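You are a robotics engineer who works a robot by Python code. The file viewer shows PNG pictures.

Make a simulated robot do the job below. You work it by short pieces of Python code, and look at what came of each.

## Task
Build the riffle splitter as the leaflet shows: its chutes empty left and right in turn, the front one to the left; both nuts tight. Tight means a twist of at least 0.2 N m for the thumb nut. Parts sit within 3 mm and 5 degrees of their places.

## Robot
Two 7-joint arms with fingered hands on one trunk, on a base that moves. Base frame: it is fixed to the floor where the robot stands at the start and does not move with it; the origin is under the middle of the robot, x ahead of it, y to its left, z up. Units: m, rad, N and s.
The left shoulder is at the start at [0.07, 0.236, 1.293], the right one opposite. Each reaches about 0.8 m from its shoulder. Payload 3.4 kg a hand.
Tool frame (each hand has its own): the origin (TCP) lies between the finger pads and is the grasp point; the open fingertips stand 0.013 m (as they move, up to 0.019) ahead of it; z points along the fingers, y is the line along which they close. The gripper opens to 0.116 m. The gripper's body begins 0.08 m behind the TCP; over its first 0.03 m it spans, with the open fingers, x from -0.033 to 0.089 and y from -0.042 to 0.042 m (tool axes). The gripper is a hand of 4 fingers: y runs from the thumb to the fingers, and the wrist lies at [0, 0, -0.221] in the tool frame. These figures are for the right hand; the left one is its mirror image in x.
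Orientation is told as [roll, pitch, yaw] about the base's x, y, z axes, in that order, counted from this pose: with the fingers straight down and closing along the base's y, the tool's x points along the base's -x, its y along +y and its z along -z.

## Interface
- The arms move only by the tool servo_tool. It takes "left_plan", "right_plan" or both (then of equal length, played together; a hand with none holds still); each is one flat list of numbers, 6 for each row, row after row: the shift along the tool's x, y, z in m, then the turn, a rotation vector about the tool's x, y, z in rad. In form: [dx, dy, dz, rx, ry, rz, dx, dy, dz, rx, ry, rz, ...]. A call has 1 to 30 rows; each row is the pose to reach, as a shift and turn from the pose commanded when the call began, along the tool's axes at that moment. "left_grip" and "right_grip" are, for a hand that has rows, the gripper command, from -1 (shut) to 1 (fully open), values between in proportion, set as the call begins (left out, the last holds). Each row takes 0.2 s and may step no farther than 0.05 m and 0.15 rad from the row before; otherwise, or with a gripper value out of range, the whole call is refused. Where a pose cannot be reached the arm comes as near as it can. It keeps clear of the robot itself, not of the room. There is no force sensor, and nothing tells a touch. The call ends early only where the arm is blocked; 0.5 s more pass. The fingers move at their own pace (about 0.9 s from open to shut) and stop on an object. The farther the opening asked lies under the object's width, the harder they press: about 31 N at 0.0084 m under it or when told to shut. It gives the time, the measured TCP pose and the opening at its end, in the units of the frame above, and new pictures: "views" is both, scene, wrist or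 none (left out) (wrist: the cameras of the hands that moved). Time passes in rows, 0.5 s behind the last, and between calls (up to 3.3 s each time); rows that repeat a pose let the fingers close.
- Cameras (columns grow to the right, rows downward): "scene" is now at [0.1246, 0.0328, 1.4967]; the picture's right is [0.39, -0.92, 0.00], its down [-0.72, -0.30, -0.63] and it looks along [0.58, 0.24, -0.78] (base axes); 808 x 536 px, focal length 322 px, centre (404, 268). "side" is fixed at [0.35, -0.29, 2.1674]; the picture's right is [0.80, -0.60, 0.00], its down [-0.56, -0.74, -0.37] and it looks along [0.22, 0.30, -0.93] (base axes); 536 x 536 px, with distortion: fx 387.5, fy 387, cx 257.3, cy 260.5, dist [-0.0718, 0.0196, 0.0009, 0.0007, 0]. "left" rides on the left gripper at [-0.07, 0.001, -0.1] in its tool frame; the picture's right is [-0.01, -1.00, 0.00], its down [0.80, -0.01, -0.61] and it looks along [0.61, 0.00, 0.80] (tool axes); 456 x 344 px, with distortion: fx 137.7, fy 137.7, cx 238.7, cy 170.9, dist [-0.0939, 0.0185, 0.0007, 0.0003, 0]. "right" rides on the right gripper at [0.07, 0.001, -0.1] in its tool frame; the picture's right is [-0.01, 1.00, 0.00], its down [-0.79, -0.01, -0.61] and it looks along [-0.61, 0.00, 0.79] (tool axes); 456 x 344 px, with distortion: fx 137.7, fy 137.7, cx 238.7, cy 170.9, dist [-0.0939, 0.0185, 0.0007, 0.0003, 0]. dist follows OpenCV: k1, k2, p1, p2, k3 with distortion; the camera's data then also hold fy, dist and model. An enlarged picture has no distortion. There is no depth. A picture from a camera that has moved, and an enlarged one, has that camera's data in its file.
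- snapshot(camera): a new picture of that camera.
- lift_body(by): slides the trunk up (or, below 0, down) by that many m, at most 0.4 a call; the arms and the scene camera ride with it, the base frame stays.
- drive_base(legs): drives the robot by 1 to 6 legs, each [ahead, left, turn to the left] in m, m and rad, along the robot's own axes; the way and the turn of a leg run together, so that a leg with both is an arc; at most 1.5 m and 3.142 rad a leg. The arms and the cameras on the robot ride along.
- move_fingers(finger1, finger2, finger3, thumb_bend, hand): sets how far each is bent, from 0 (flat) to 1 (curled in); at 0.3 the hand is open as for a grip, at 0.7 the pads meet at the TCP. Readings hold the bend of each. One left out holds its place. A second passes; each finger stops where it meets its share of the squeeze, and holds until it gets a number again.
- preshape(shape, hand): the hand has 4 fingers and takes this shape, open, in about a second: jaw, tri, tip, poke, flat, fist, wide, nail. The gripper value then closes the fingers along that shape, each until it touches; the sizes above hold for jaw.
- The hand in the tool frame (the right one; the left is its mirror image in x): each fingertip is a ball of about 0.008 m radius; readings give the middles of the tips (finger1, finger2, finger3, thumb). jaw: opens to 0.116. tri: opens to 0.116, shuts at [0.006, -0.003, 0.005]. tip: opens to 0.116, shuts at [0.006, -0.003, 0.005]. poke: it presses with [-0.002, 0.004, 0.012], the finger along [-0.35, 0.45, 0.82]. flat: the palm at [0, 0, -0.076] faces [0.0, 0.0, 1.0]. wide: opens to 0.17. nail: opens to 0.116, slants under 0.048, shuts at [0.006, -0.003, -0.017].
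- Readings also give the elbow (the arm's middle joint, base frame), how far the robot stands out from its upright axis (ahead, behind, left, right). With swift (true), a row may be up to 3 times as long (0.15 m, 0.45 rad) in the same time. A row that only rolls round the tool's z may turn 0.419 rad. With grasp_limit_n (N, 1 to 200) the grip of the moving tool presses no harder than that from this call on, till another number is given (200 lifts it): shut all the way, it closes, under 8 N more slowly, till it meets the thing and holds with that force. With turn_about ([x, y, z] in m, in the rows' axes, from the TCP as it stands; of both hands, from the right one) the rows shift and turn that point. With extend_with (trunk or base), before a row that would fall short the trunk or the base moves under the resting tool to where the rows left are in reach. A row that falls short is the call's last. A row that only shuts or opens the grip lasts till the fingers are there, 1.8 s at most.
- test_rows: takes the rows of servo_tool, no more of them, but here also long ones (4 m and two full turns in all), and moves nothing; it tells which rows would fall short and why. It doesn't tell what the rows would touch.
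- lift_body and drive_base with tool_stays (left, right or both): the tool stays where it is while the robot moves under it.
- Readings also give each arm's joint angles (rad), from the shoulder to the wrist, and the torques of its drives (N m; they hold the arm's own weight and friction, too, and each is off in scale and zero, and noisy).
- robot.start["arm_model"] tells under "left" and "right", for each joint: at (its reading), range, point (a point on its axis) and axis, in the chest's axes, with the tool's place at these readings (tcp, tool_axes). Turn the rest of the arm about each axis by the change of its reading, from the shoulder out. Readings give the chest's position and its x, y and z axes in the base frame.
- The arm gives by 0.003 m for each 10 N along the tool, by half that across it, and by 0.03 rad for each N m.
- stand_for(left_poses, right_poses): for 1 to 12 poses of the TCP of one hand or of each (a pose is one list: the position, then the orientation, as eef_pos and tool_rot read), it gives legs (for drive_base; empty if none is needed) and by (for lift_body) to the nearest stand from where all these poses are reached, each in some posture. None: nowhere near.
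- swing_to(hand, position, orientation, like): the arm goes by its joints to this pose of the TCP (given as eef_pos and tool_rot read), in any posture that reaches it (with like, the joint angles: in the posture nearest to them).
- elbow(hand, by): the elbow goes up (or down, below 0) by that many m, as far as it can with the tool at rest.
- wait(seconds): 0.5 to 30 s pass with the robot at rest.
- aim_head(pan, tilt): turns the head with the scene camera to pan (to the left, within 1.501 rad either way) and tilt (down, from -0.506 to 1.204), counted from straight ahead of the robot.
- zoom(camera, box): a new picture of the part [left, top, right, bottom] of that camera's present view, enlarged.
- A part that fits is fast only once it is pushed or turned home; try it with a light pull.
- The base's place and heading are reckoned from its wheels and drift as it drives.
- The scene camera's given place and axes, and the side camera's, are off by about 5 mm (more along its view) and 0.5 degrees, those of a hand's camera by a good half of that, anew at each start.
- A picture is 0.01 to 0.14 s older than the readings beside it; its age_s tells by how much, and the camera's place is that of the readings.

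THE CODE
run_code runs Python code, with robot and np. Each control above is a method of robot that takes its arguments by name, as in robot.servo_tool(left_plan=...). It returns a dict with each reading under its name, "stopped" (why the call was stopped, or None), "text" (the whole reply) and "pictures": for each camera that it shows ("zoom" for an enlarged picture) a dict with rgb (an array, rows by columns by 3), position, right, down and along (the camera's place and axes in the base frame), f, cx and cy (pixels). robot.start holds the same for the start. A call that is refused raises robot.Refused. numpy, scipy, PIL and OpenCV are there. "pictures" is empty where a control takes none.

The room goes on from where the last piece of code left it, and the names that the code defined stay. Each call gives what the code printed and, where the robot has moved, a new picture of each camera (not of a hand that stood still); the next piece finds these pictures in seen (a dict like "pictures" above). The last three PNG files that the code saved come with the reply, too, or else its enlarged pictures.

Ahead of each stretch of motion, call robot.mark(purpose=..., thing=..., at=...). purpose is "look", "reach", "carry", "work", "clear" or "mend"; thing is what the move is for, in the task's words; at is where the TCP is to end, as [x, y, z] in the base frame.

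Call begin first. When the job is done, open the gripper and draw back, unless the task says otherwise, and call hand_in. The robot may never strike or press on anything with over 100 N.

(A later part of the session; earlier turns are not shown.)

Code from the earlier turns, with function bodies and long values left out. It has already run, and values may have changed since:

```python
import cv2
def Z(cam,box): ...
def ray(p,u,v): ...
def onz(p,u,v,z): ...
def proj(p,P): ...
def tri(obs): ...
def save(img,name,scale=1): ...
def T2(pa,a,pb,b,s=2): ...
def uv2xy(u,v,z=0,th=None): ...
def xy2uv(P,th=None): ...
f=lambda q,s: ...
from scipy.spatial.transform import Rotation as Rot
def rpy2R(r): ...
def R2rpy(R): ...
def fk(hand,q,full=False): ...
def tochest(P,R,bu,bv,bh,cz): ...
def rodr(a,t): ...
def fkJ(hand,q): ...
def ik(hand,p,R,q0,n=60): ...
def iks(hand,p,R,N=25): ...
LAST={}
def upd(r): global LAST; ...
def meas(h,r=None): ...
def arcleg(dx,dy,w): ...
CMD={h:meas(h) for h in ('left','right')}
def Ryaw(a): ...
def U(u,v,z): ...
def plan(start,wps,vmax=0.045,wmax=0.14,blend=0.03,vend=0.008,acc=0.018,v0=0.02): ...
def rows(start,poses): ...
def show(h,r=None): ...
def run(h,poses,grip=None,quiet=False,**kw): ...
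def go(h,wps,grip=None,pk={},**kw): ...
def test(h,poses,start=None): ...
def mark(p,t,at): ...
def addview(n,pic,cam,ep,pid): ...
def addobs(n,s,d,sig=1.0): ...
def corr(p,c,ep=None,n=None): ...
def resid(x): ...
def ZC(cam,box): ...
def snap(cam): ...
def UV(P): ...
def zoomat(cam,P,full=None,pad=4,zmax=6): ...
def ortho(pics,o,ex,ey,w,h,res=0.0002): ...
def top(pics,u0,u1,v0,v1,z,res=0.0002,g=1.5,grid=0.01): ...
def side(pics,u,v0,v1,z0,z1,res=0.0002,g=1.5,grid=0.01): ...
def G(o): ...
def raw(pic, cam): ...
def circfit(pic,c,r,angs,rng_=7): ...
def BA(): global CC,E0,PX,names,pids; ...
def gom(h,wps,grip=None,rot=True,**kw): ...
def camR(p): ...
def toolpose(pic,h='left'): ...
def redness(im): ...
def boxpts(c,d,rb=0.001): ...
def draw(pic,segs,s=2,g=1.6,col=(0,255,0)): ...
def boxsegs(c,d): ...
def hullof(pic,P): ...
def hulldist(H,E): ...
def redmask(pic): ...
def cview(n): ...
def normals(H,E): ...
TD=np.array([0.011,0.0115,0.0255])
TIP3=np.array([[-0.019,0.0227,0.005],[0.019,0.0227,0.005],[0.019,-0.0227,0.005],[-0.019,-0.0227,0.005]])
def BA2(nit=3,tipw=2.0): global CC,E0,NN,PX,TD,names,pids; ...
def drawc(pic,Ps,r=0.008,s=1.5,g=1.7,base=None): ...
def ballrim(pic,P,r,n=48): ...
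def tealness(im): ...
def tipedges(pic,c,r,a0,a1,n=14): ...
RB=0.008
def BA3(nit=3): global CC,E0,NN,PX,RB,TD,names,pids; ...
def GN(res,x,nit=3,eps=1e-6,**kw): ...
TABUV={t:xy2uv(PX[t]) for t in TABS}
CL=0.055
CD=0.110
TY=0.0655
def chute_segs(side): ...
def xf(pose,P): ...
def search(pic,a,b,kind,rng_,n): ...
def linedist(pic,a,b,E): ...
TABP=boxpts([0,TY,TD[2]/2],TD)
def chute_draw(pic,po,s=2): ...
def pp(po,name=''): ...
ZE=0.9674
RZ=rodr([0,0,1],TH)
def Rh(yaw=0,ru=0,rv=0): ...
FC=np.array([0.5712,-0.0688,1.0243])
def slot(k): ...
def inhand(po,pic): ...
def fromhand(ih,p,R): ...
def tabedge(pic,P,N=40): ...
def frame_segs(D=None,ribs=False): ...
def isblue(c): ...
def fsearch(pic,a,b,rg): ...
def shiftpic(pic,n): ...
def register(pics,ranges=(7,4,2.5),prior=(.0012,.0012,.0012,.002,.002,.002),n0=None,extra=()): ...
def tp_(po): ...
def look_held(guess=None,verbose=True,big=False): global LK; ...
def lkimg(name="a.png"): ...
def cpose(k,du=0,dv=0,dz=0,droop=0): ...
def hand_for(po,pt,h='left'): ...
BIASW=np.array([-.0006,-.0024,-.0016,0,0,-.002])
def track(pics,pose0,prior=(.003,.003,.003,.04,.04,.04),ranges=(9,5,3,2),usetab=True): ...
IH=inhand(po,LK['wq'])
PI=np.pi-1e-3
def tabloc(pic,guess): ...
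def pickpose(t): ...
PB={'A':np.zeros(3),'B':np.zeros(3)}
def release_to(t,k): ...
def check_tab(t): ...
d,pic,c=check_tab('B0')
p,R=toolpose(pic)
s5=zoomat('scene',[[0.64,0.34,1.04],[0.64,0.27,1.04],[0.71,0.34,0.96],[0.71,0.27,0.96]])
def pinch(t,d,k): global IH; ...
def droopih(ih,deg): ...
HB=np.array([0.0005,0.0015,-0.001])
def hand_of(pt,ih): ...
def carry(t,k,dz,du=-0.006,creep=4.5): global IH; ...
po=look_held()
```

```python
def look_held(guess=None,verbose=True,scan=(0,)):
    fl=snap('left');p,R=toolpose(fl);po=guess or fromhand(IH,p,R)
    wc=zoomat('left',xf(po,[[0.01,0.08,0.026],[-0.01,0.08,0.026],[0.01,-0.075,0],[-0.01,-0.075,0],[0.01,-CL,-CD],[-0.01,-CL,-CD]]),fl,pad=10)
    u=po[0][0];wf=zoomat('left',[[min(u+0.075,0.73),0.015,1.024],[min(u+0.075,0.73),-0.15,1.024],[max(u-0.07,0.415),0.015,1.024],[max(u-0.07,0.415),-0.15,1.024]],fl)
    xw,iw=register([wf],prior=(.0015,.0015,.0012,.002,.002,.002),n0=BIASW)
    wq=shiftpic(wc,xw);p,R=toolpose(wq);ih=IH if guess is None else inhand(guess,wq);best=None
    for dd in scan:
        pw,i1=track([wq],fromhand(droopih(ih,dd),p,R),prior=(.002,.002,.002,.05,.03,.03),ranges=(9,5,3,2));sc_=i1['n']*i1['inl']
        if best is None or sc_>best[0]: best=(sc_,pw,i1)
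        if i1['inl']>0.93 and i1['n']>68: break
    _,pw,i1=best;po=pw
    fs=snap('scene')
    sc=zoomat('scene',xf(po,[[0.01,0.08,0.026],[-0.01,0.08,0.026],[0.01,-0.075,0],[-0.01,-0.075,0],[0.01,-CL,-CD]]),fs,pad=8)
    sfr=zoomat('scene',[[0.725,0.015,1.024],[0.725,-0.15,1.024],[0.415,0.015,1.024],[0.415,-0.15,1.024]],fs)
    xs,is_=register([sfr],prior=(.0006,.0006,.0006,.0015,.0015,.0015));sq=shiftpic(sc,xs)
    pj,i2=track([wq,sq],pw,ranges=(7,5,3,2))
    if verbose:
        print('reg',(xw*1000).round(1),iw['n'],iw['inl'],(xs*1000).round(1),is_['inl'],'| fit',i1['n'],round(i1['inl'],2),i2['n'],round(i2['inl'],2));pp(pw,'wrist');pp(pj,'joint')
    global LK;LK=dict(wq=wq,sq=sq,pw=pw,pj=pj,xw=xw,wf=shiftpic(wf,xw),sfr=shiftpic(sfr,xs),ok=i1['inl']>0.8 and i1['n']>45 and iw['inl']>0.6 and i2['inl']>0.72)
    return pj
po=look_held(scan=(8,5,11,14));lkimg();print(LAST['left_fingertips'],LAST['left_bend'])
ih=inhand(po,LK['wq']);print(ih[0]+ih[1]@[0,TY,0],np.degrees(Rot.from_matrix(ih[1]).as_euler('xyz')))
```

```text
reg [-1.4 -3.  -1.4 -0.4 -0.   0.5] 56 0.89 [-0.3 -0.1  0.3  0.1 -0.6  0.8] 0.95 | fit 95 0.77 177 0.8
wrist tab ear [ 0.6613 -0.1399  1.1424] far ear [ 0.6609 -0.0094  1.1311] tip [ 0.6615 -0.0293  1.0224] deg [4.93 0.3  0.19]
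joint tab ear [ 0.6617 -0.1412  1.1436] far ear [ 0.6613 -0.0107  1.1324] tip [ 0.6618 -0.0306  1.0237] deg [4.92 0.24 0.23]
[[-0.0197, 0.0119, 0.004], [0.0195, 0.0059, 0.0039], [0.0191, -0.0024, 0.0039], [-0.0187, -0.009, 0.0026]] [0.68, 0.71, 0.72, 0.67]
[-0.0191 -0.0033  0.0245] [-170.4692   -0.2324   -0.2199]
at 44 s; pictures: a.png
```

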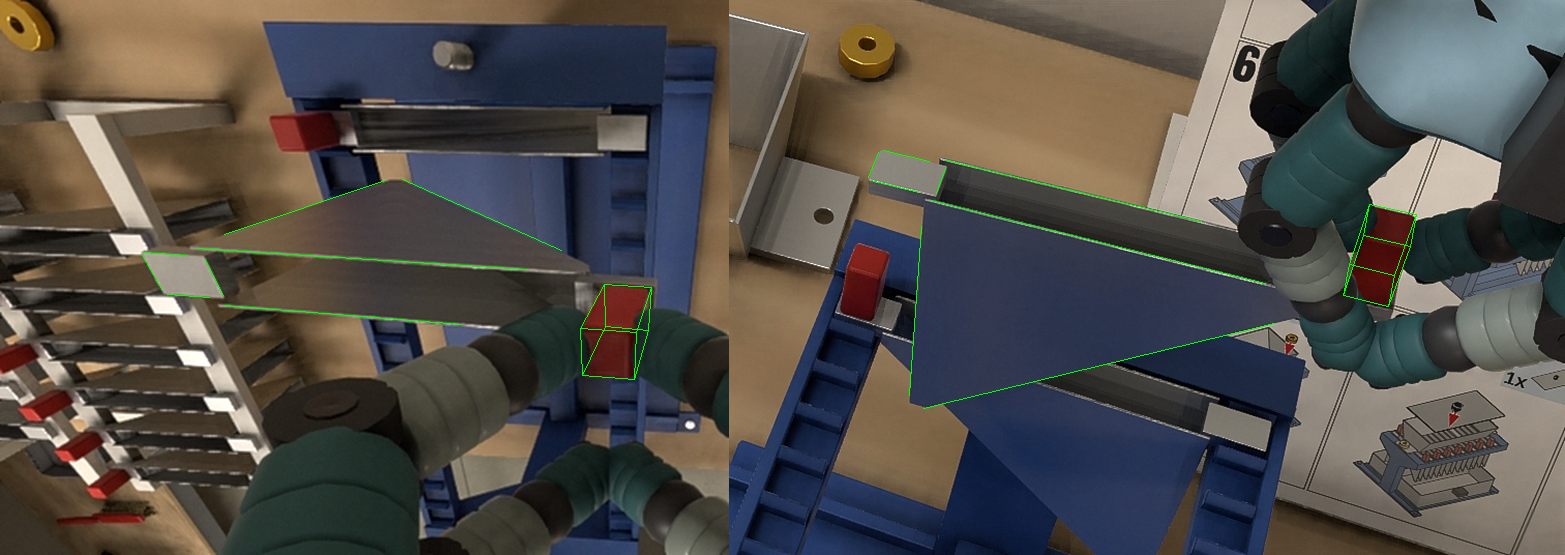

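```python
def lower(k,po,dz=0.012,du=-0.001,creep=0.6):
    global IH
    IH=droopih(inhand(po,LK['wq']),creep);sg=1 if k%2==0 else -1
    go('left',[(*hand_for(po,cpose(k,du-0.003,sg*0.003,dz+0.022,0)),0.02),(*hand_for(po,cpose(k,du,0,dz,-creep)),0.01)],pk=dict(v0=0.008,vend=0.005,blend=0.02))
def seat(k,po,creep=0.3,du=0):
    global IH
    IH=droopih(inhand(po,LK['wq']),creep);z=tp_(po)[2]-FC[2]
    go('left',[(*hand_for(po,cpose(k,du,0,min(0.008,z-0.003),-creep)),0.007),(*hand_for(po,cpose(k,du,0,-0.002,-creep)),0.005)],pk=dict(v0=0.004,vend=0.003,blend=0.004))
def err(k,po):
    t=cpose(k);e=[(xf(po,[0,y,0])[0]-xf(t,[0,y,0])[0])*1000 for y in (TY,-TY)];print('slot',k,'err mm tab',e[0].round(1),'far',e[1].round(1));return np.array(e)
mark("carry","chute 2",U(slot(1)-0.019,-0.135,1.048))
lower(1,po)
po=look_held(scan=(0,2,4));err(1,po);lkimg()
```

```text
left t 46.1 uvz [ 0.6505 -0.1335  1.0624] rot [ 0.177  0.009 -0.001] err mm [-1.8 -1.6  2.3] rerr [-0.002  0.005  0.005] open 0.0053 q [ 1.36 -0.1  -1.64  1.04 -1.79  1.59 -0.41] chestz 1.3866
reg [-1.4 -1.5 -0.4 -0.9 -2.1 -0.1] 56 0.98 [-0.5 -0.1  0.2  0.2 -1.2  0.8] 0.93 | fit 76 0.7 160 0.75
wrist tab ear [ 0.668  -0.1334  1.0345] far ear [ 0.6687 -0.0025  1.0376] tip [ 0.6697 -0.0103  0.9274] deg [-1.38  0.5  -0.33]
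joint tab ear [ 0.669  -0.1348  1.0368] far ear [ 0.6692 -0.0038  1.0387] tip [ 0.6699 -0.0126  0.9286] deg [-0.85  0.37 -0.09]
slot 1 err mm tab [-1.2 -0.5 12.5] far [-1.  -0.5 14.4]
at 46 s; pictures: scene, left, side, a.png
```

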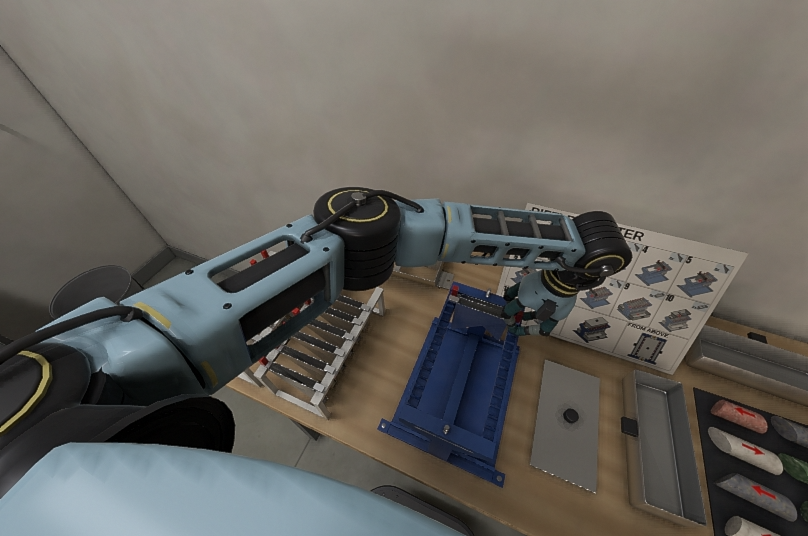

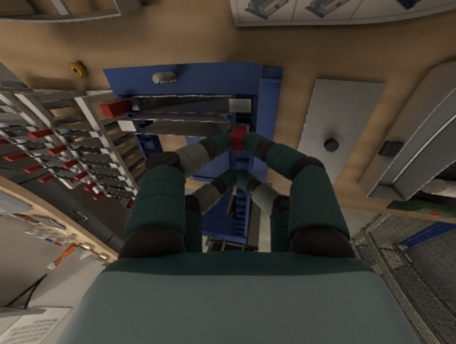

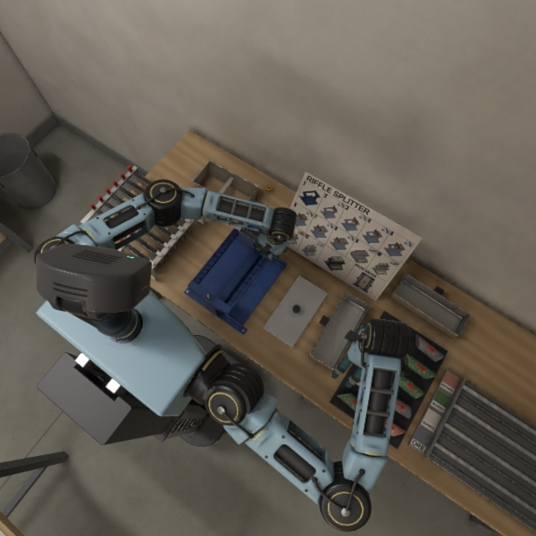

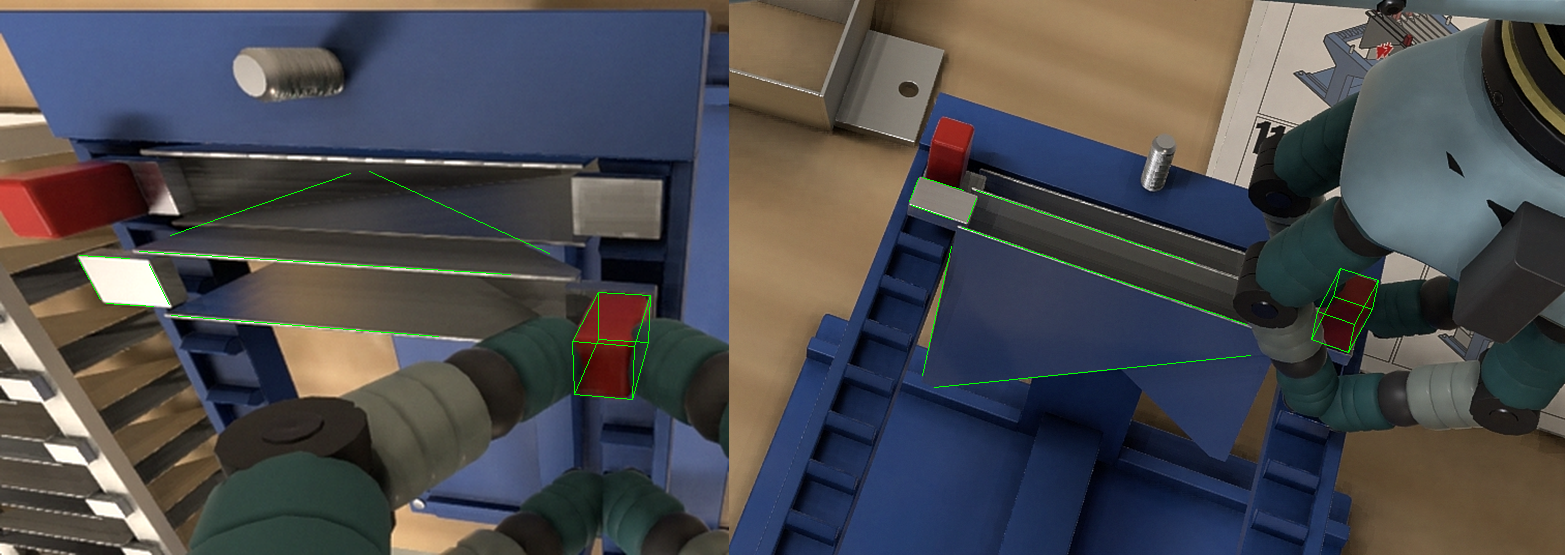

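```python
seat(1,po,creep=0.0)
po=look_held(scan=(0,));err(1,po);lkimg()
```

```text
left t 47.2 uvz [ 0.6515 -0.1316  1.0493] rot [ 0.167  0.009 -0.004] err mm [-2.1 -0.4  3.6] rerr [0.004 0.    0.   ] open 0.0052 q [ 1.34 -0.09 -1.65  1.04 -1.8   1.56 -0.42] chestz 1.3859
reg [-1.4 -1.6 -1.1 -0.5 -2.1 -2.7] 64 1.0 [-0.6 -0.1  0.2  0.1 -1.3  0.4] 0.92 | fit 76 0.66 160 0.79
wrist tab ear [ 0.6681 -0.1315  1.0186] far ear [ 0.6689 -0.0008  1.0263] tip [ 0.6751 -0.0048  0.916 ] deg [-3.38  3.28 -0.53]
joint tab ear [ 0.6701 -0.1335  1.0243] far ear [ 0.6695 -0.0026  1.0278] tip [ 0.6721 -0.0102  0.9176] deg [-1.5   1.32  0.22]
slot 1 err mm tab [-0.1  0.8  0. ] far [-0.7  0.7  3.5]
at 47 s; pictures: scene, left, side, a.png
```

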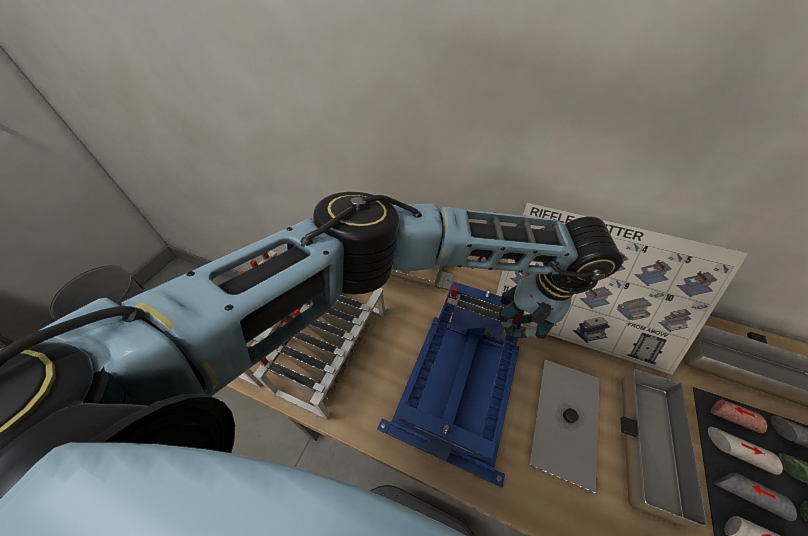

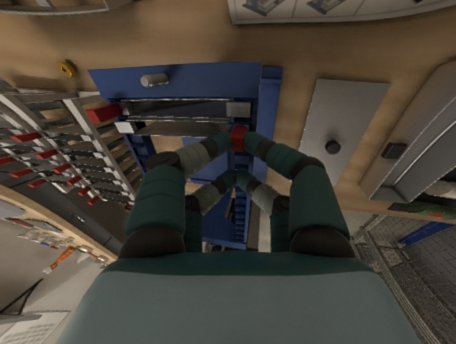

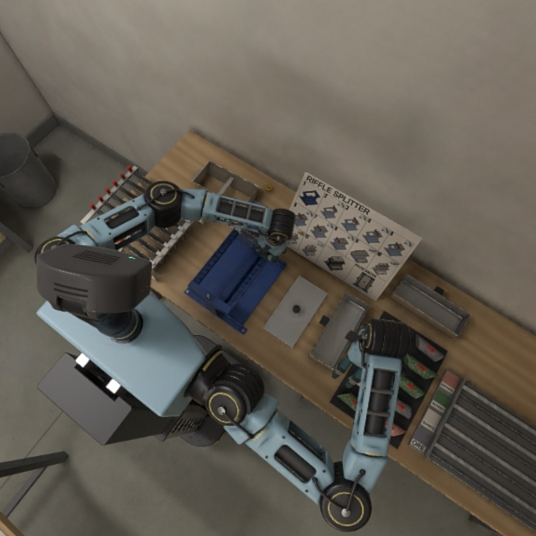

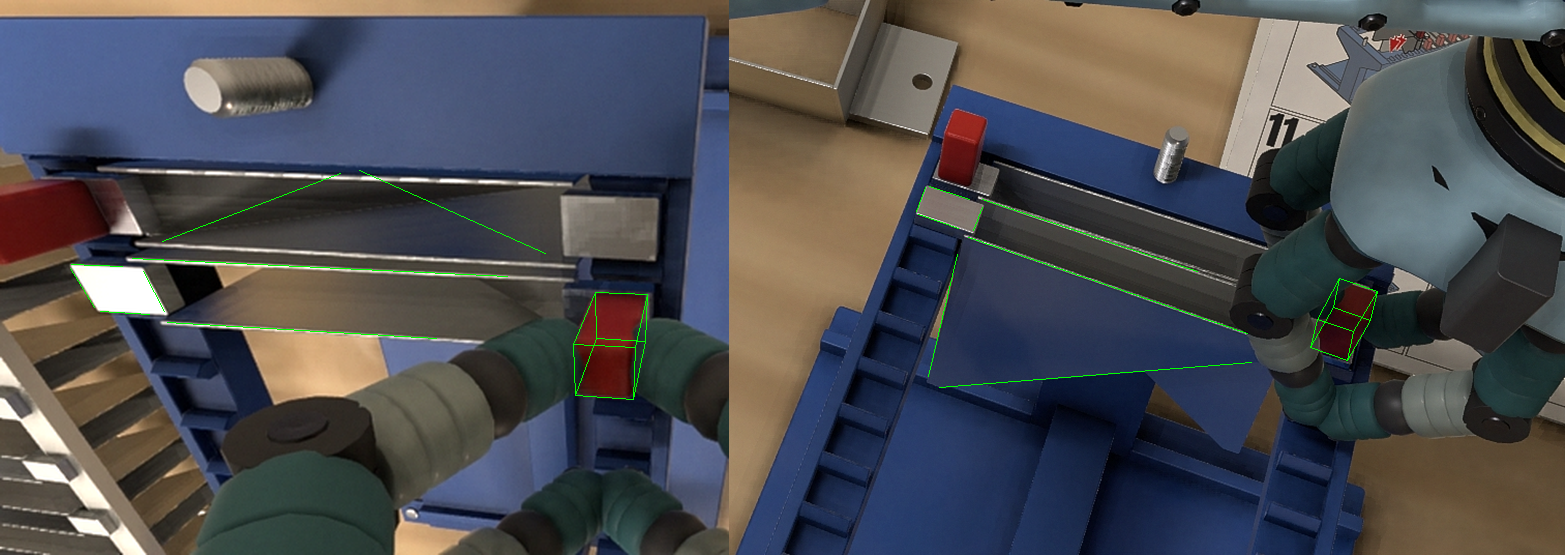

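```python
e1=shiftpic(zoomat('left',[[0.66,0.012,1.03],[0.70,-0.03,1.02]]),LK['xw']);e2=zoomat('scene',[[0.66,0.012,1.03],[0.70,-0.03,1.02]]);e3=zoomat('side',[[0.66,0.012,1.03],[0.70,-0.03,1.02]])
q=proj(e2,UV([0.675,-0.005,1.024]))[0].astype(int);q3=proj(e3,UV([0.675,-0.005,1.024]))[0].astype(int)
A_=cv2.resize(np.clip(e1['rgb']*1.7,0,255),None,fx=1.6,fy=1.6,interpolation=cv2.INTER_CUBIC)
B_=cv2.resize(np.clip(e2['rgb'][q[1]-70:q[1]+70,q[0]-70:q[0]+70]*1.9,0,255),(A_.shape[0],A_.shape[0]),interpolation=cv2.INTER_CUBIC)
save(np.clip(np.hstack([A_,B_]),0,255),"a.png")
```

```text
at 47 s; pictures: a.png
```

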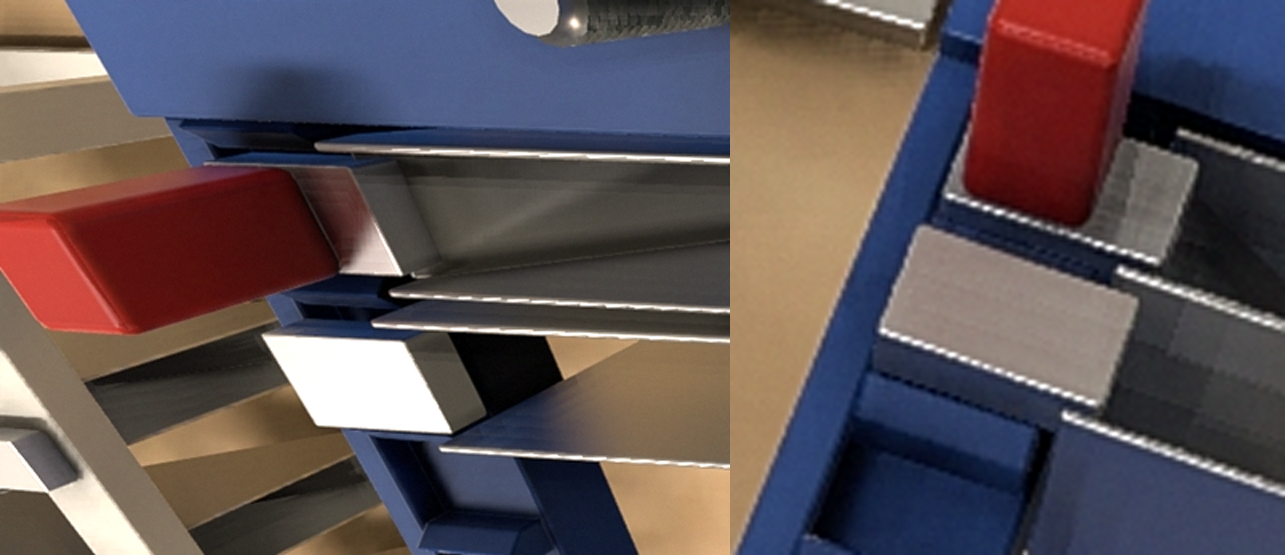

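```python
def check_seated(ks,img=None):
    fs=snap('scene');sfr=zoomat('scene',[[0.725,0.015,1.024],[0.725,-0.15,1.024],[0.415,0.015,1.024],[0.415,-0.15,1.024]],fs)
    xs,is_=register([sfr],prior=(.0006,.0006,.0006,.0015,.0015,.0015))
    u0=slot(max(ks));u1=slot(min(ks))
    sc=shiftpic(zoomat('scene',[[u1+.02,0.012,1.05],[u1+.02,-0.15,1.05],[u0-.02,0.012,1.02],[u0-.02,-0.15,1.02]],fs),xs)
    segs=[]
    for k in ks:
        t=cpose(k);segs+=[tuple(xf(t,[a,b])) for a,b in boxsegs([0,TY,TD[2]/2],TD)[:0]]+[tuple(xf(t,[a,b])) for a,b in boxsegs([0,-0.062,0],(0.012,0.02,0))]
        c,inl=tabloc(sc,xf(t,[0,TY,TD[2]])[0]);print('slot',k,'tab off mm',((c-xf(t,[0,TY,TD[2]])[0])*1000).round(1)[:2],round(inl,2))
    if img: save(draw(sc,segs,1.5,1.7),img)
    return sc
def release_to(t,k,dv=0):
    p,R=CMD['left'];c=xy2uv(p)
    mark("clear","chute %d"%k,p+[0,0,0.05])
    run('left',[(p+RZ@[0,dv,0.001],R)],grip=G(0.03),quiet=True)
    P,Rp=pickpose(t);e=xy2uv(P)
    mark("reach","chute %d"%(k+1),P)
    up=U(c[0],c[1],1.095)
    w=[(up,R,0.025)]
    if t[0]=='B':
        m=U((c[0]+e[0])/2,(c[1]+e[1])/2,1.092);w+=[(m,Ryaw(np.pi/2)),(U(e[0],e[1],1.06),Rp)]
    else:
        w+=[(U(c[0]+(e[0]-c[0])*0.45,c[1]+(e[1]-c[1])*0.45,1.092),Rp),(U(e[0],e[1],1.05),Rp)]
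    w+=[(P,Rp,0.02)]
    go('left',w,pk=dict(blend=0.035,v0=0.01,vend=0.005))
PB['B']=RZ@[0.001,0,-0.001];PB['A']=RZ@[0.0003,0,-0.0007]
release_to('A5',2,dv=-0.0008)
d,pic,c=check_tab('A5');sc=check_seated([0,1],"a.png")
```

```text
left t 54.3 uvz [0.4422 0.488  0.9853] rot [ 0.005  0.004 -0.001] err mm [-2.5 -0.1  1.2] rerr [ 0.004  0.005 -0.001] open 0.0305 q [ 1.14  1.8  -1.8   1.67 -1.54  0.92 -1.72] chestz 1.3815
tab [0.4641 0.4878 0.9935] inl 0.61 pinch [0.4623 0.4875 0.9807] off mm [ 1.8  0.2 12.8]
slot 0 tab off mm [0.1 0.1] 0.84
slot 1 tab off mm [-0.1  0.5] 0.8
at 54 s; pictures: scene, left, side, a.png
```

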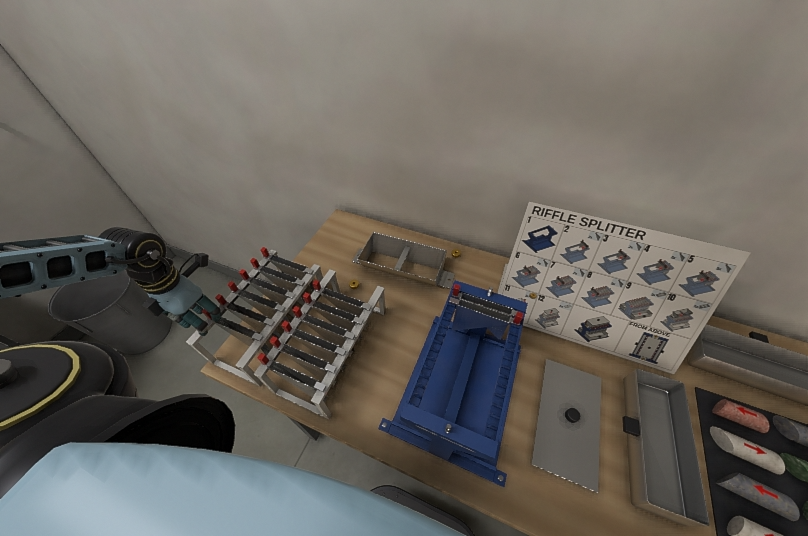

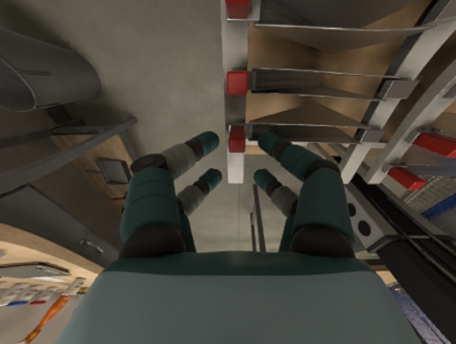

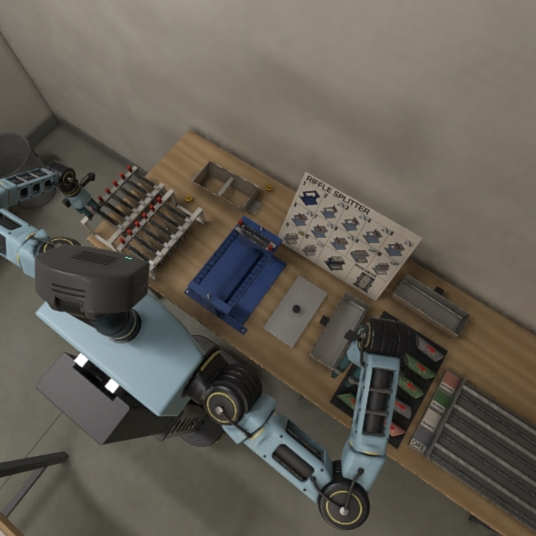

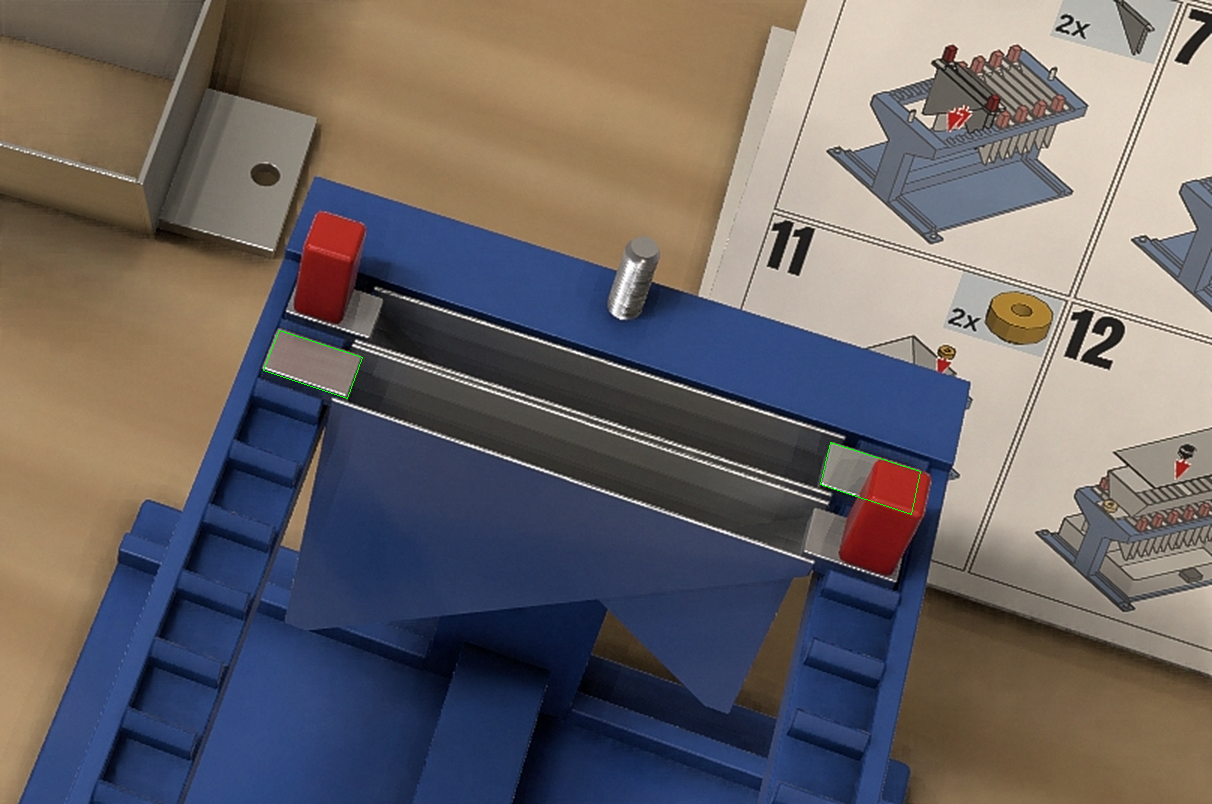

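```python
def pinch(t,d,k):
    p,R=CMD['left'];sh=RZ@np.array([d[0]*0.85,d[1]*0.5,0])
    mark("reach","chute %d"%(k+1),p+sh)
    r=run('left',[(p+sh,R)]*6,grip=-1,quiet=True);ft=r['left_fingertips'];print('pinch width',round(ft[0][1]-ft[3][1],4))
    fl=snap('left');c=TABUV[t];po=(np.array([c[0],c[1]-TY,ZE]),np.eye(3))
    wc=zoomat('left',xf(po,[[0.01,0.08,0.026],[-0.01,0.08,0.026],[0.01,-0.075,0],[-0.01,-0.075,0],[0.01,-CL,-CD],[-0.01,-CL,-CD]]),fl,pad=10)
    po,inf=track([wc],po,ranges=(14,9,5,3,2));pp(po,'gripped')
    global IH;IH=inhand(po,wc)
    assert inf['inl']>0.75 and 0.017<ft[0][1]-ft[3][1]<0.0235,inf
    return po
def seat(k,po,creep=0.3,du=0,dv=0):
    global IH
    IH=droopih(inhand(po,LK['wq']),creep)
    go('left',[(*hand_for(po,cpose(k,du-0.0004,dv,0.0095,0)),0.007),(*hand_for(po,cpose(k,du,dv,-0.0015,0.1)),0.005)],pk=dict(v0=0.004,vend=0.003,blend=0.004))
HB=np.array([0.0025,0.0025,-0.001])
po=pinch('A5',d,2)
carry('A5',2,0.026,du=-0.006,creep=4.0)
po=look_held(scan=(0,2,-2,4,6));err(2,po);lkimg()
```

```text
pinch width 0.0204
gripped tab ear [0.4628 0.4886 0.9676] far ear [0.4628 0.3576 0.9668] tip [0.4628 0.3687 0.8569] deg [0.33 0.03 0.01]
23 rows
left t 62.0 uvz [0.629  0.003  1.0661] rot [-0.062  0.003 -0.001] err mm [-0.5  0.  -0.3] rerr [0.002 0.    0.001] open 0.0053 q [ 1.26  0.59 -1.49  1.73 -1.81  1.46 -0.45] chestz 1.3846
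reg [-0.3 -1.5 -0.8 -0.1  0.8 -0.2] 77 0.87 [-0.5 -0.2  0.3  0.2 -0.9  0.5] 0.94 | fit 75 0.97 159 0.87
wrist tab ear [0.6488 0.0002 1.0482] far ear [ 0.6503 -0.1307  1.0454] tip [ 0.6534 -0.1178  0.9357] deg [ 1.25 -1.69  0.65]
joint tab ear [0.6488 0.0003 1.049 ] far ear [ 0.6505 -0.1307  1.0456] tip [ 0.6508 -0.1174  0.936 ] deg [ 1.45 -0.25  0.73]
slot 2 err mm tab [-3.4  3.6 24.7] far [-1.7  3.6 21.3]
at 62 s; pictures: scene, left, side, a.png
```

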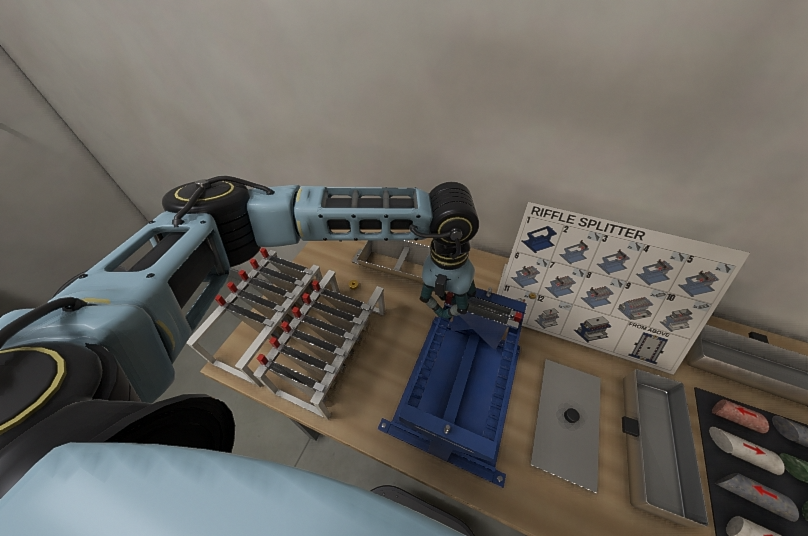

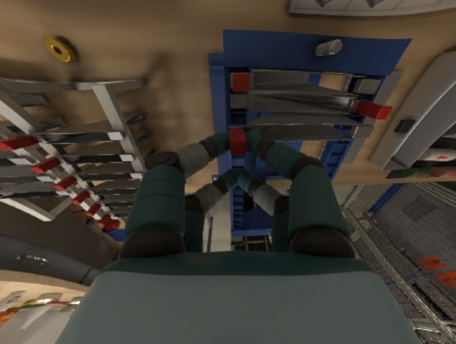

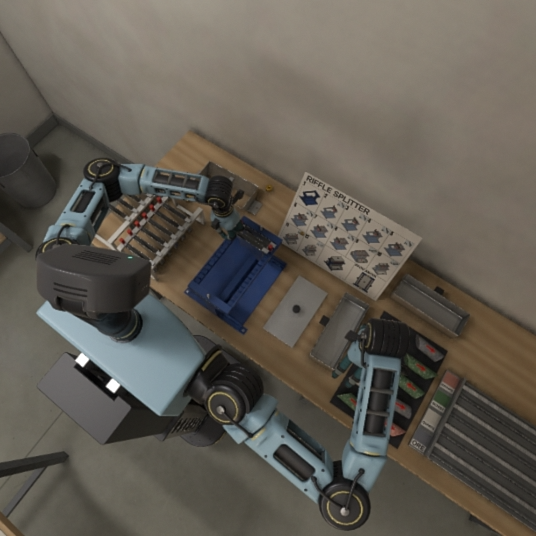

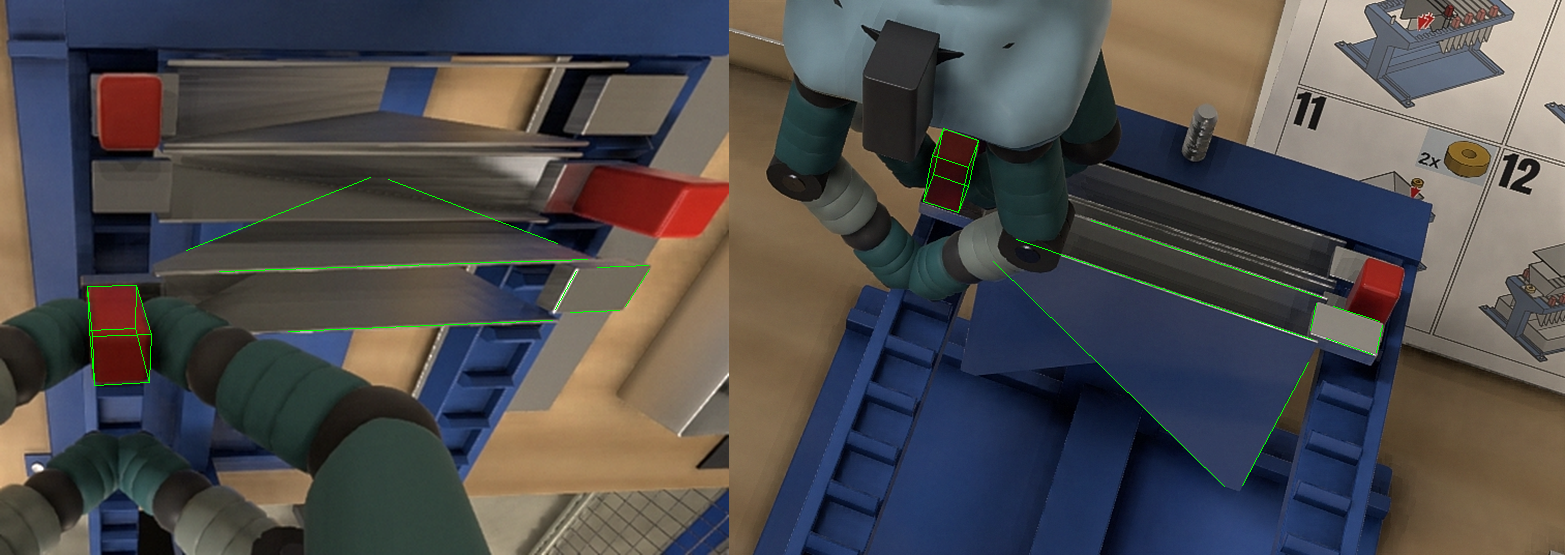

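```python
ORDER=['A6','B0','A5','B1','A4','B2','A3','B3','A2','B4','A1','B5','A0','B6']
HB=np.array([0.001,0.0025,-0.001])
def finish(k,po):
    seat(k,po)
    po=look_held(scan=(0,-1.5),verbose=False);e=err(k,po)
    assert np.abs(e[:,:2]).max()<1.6 and e[0,2]<1.5 and e[1,2]<3.8,'not seated'
    return e
def fetch(k,dv=0,dz=0.026,du=-0.006):
    t=ORDER[k];release_to(t,k,dv)
    d,pic,c=check_tab(t);check_seated([k-1]);assert np.abs(d[:2]).max()<0.004
    pinch(t,d,k);carry(t,k,dz,du=du,creep=4.5 if k%2==0 else 5.2)
    po=look_held(scan=(0,2,-2,4,6));err(k,po);return po
e=finish(2,po)
po=fetch(3,dv=-0.0005*e[:,1].mean());lkimg()
```

```text
left t 63.5 uvz [0.6319 0.0004 1.0413] rot [-0.088  0.004 -0.014] err mm [-1.   0.4  1.1] rerr [ 0.    -0.003  0.001] open 0.0057 q [ 1.22  0.59 -1.5   1.69 -1.84  1.4  -0.48] chestz 1.384
slot 2 err mm tab [-0.2  0.3  0. ] far [ 0.4  0.3 -0.5]
left t 71.7 uvz [0.6398 0.3076 0.9856] rot [-0.003  0.002 -3.141] err mm [ 0.1 -0.   1.8] rerr [ 0.003 -0.001  0.002] open 0.0315 q [ 1.01  1.14 -1.38  1.51 -1.78  1.23  1.95] chestz 1.3817
tab [0.6192 0.3097 0.9934] inl 0.97 pinch [0.6211 0.3085 0.9802] off mm [-1.9  1.2 13.2]
slot 2 tab off mm [0.  0.4] 0.84
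pinch width 0.0229
gripped tab ear [0.6199 0.3111 0.9688] far ear [0.6201 0.1801 0.9676] tip [0.6208 0.1917 0.8577] deg [ 0.56 -0.37  0.09]
34 rows
left t 82.0 uvz [ 0.6077 -0.1359  1.0646] rot [ 0.093 -0.003  0.005] err mm [-2.2 -1.4 -1.3] rerr [0.001 0.002 0.005] open 0.0061 q [ 1.4   0.04 -1.67  1.38 -1.74  1.52 -0.21] chestz 1.381
reg [-0.5 -1.  -1.6 -0.1 -0.1 -0.4] 52 0.98 [-0.7 -0.1  0.2  0.2 -1.2  0.3] 0.92 | fit 72 0.94 149 0.83
wrist tab ear [ 0.6247 -0.1387  1.0459] far ear [ 0.6258 -0.0077  1.0451] tip [ 0.6253 -0.0188  0.9352] deg [ 0.34 -0.2  -0.49]
joint tab ear [ 0.6248 -0.1392  1.0476] far ear [ 0.6263 -0.0083  1.0456] tip [ 0.6266 -0.0204  0.9358] deg [ 0.86  0.21 -0.67]
slot 3 err mm tab [-9.4 -4.9 23.3] far [-7.9 -5.  21.3]
at 82 s; pictures: scene, left, side, a.png
```

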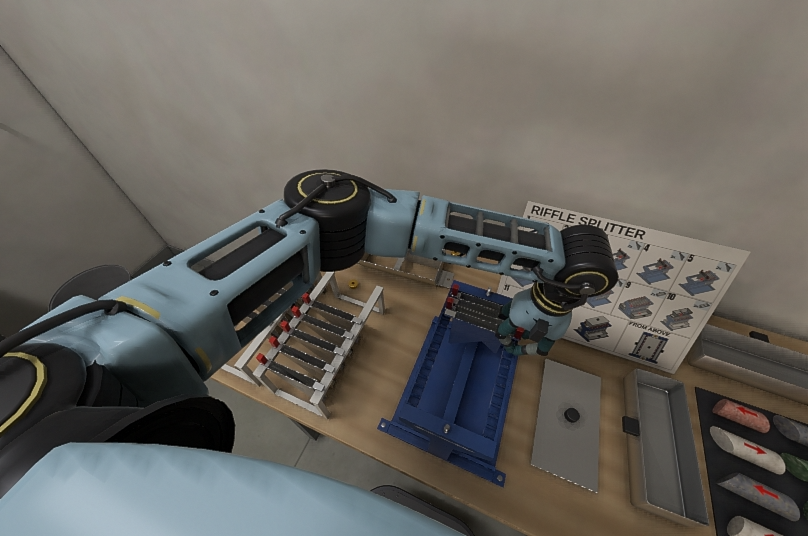

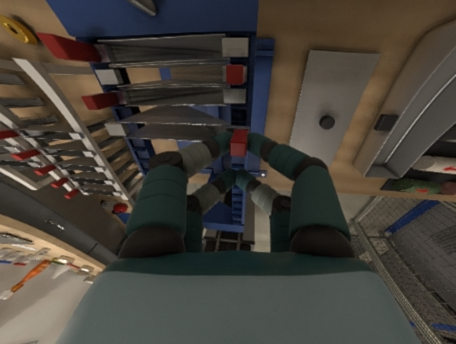

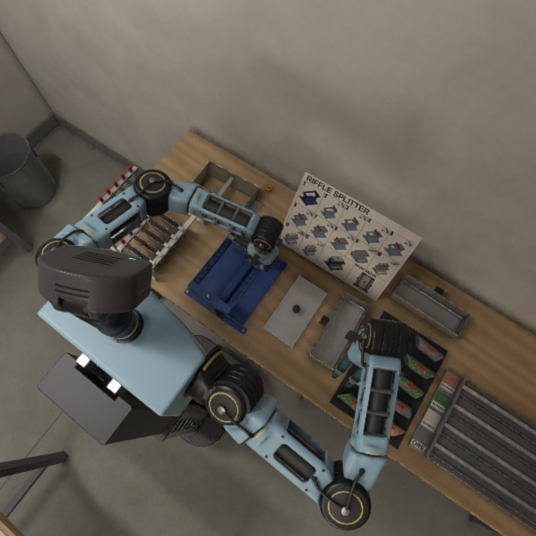

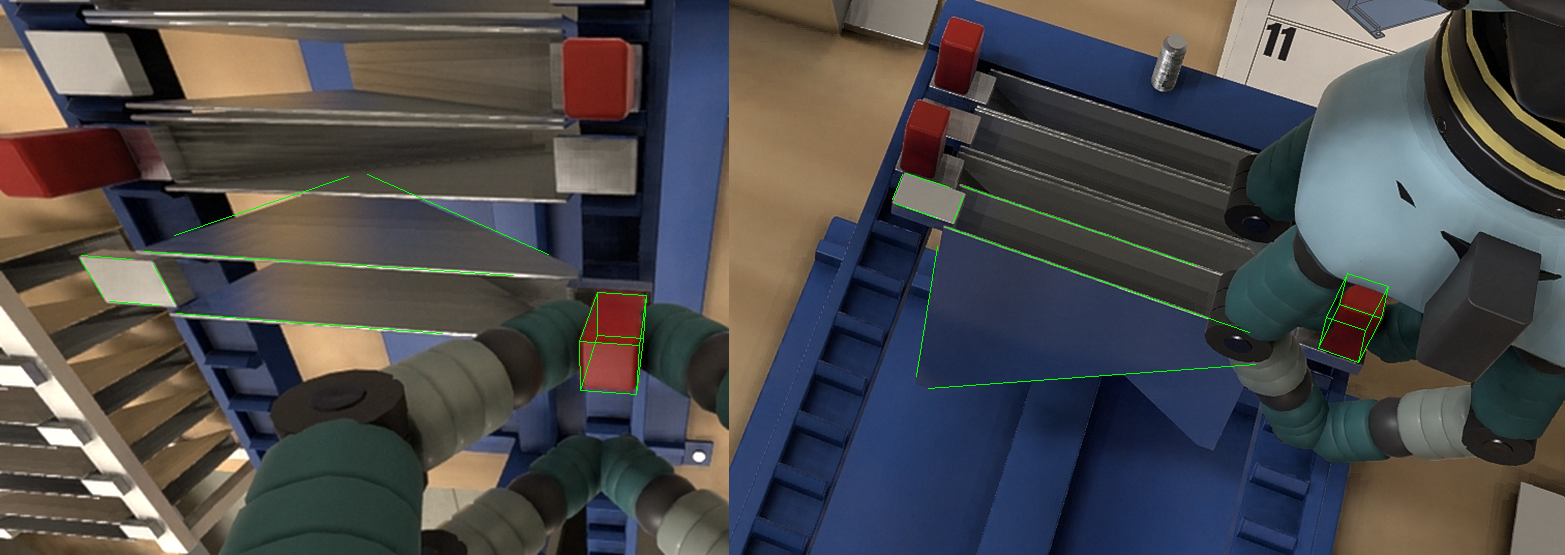

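```python
PB['B']=RZ@[0.0002,0,-0.001];PB['A']=RZ@[0.0008,0,-0.0007]
e=finish(3,po)
po=fetch(4,dv=-0.0005*e[:,1].mean());assert LK['ok']
e=finish(4,po)
po=fetch(5,dv=-0.0005*e[:,1].mean(),du=-0.005);lkimg()
```

```text
left t 83.6 uvz [ 0.6167 -0.131   1.0423] rot [ 0.108 -0.005  0.013] err mm [-2.6 -1.   1. ] rerr [ 0.004 -0.003  0.001] open 0.0061 q [ 1.37  0.03 -1.7   1.31 -1.77  1.49 -0.25] chestz 1.3818
slot 3 err mm tab [1.7 1.  0. ] far [0.2 1.  2. ]
Traceback (most recent call last):
  File "code43", line 3, in <module>
    e=finish(3,po)
  File "code42", line 7, in finish
    assert np.abs(e[:,:2]).max()<1.6 and e[0,2]<1.5 and e[1,2]<3.8,'not seated'
           ^^^^^^^^^^^^^^^^^^^^^^^^^^^^^^^^^^^^^^^^^^^^^^^^^^^^^^^
AssertionError: not seated
at 84 s; pictures: scene, left, side, 212_zoom.png, 214_zoom.png, 215_zoom.png
```

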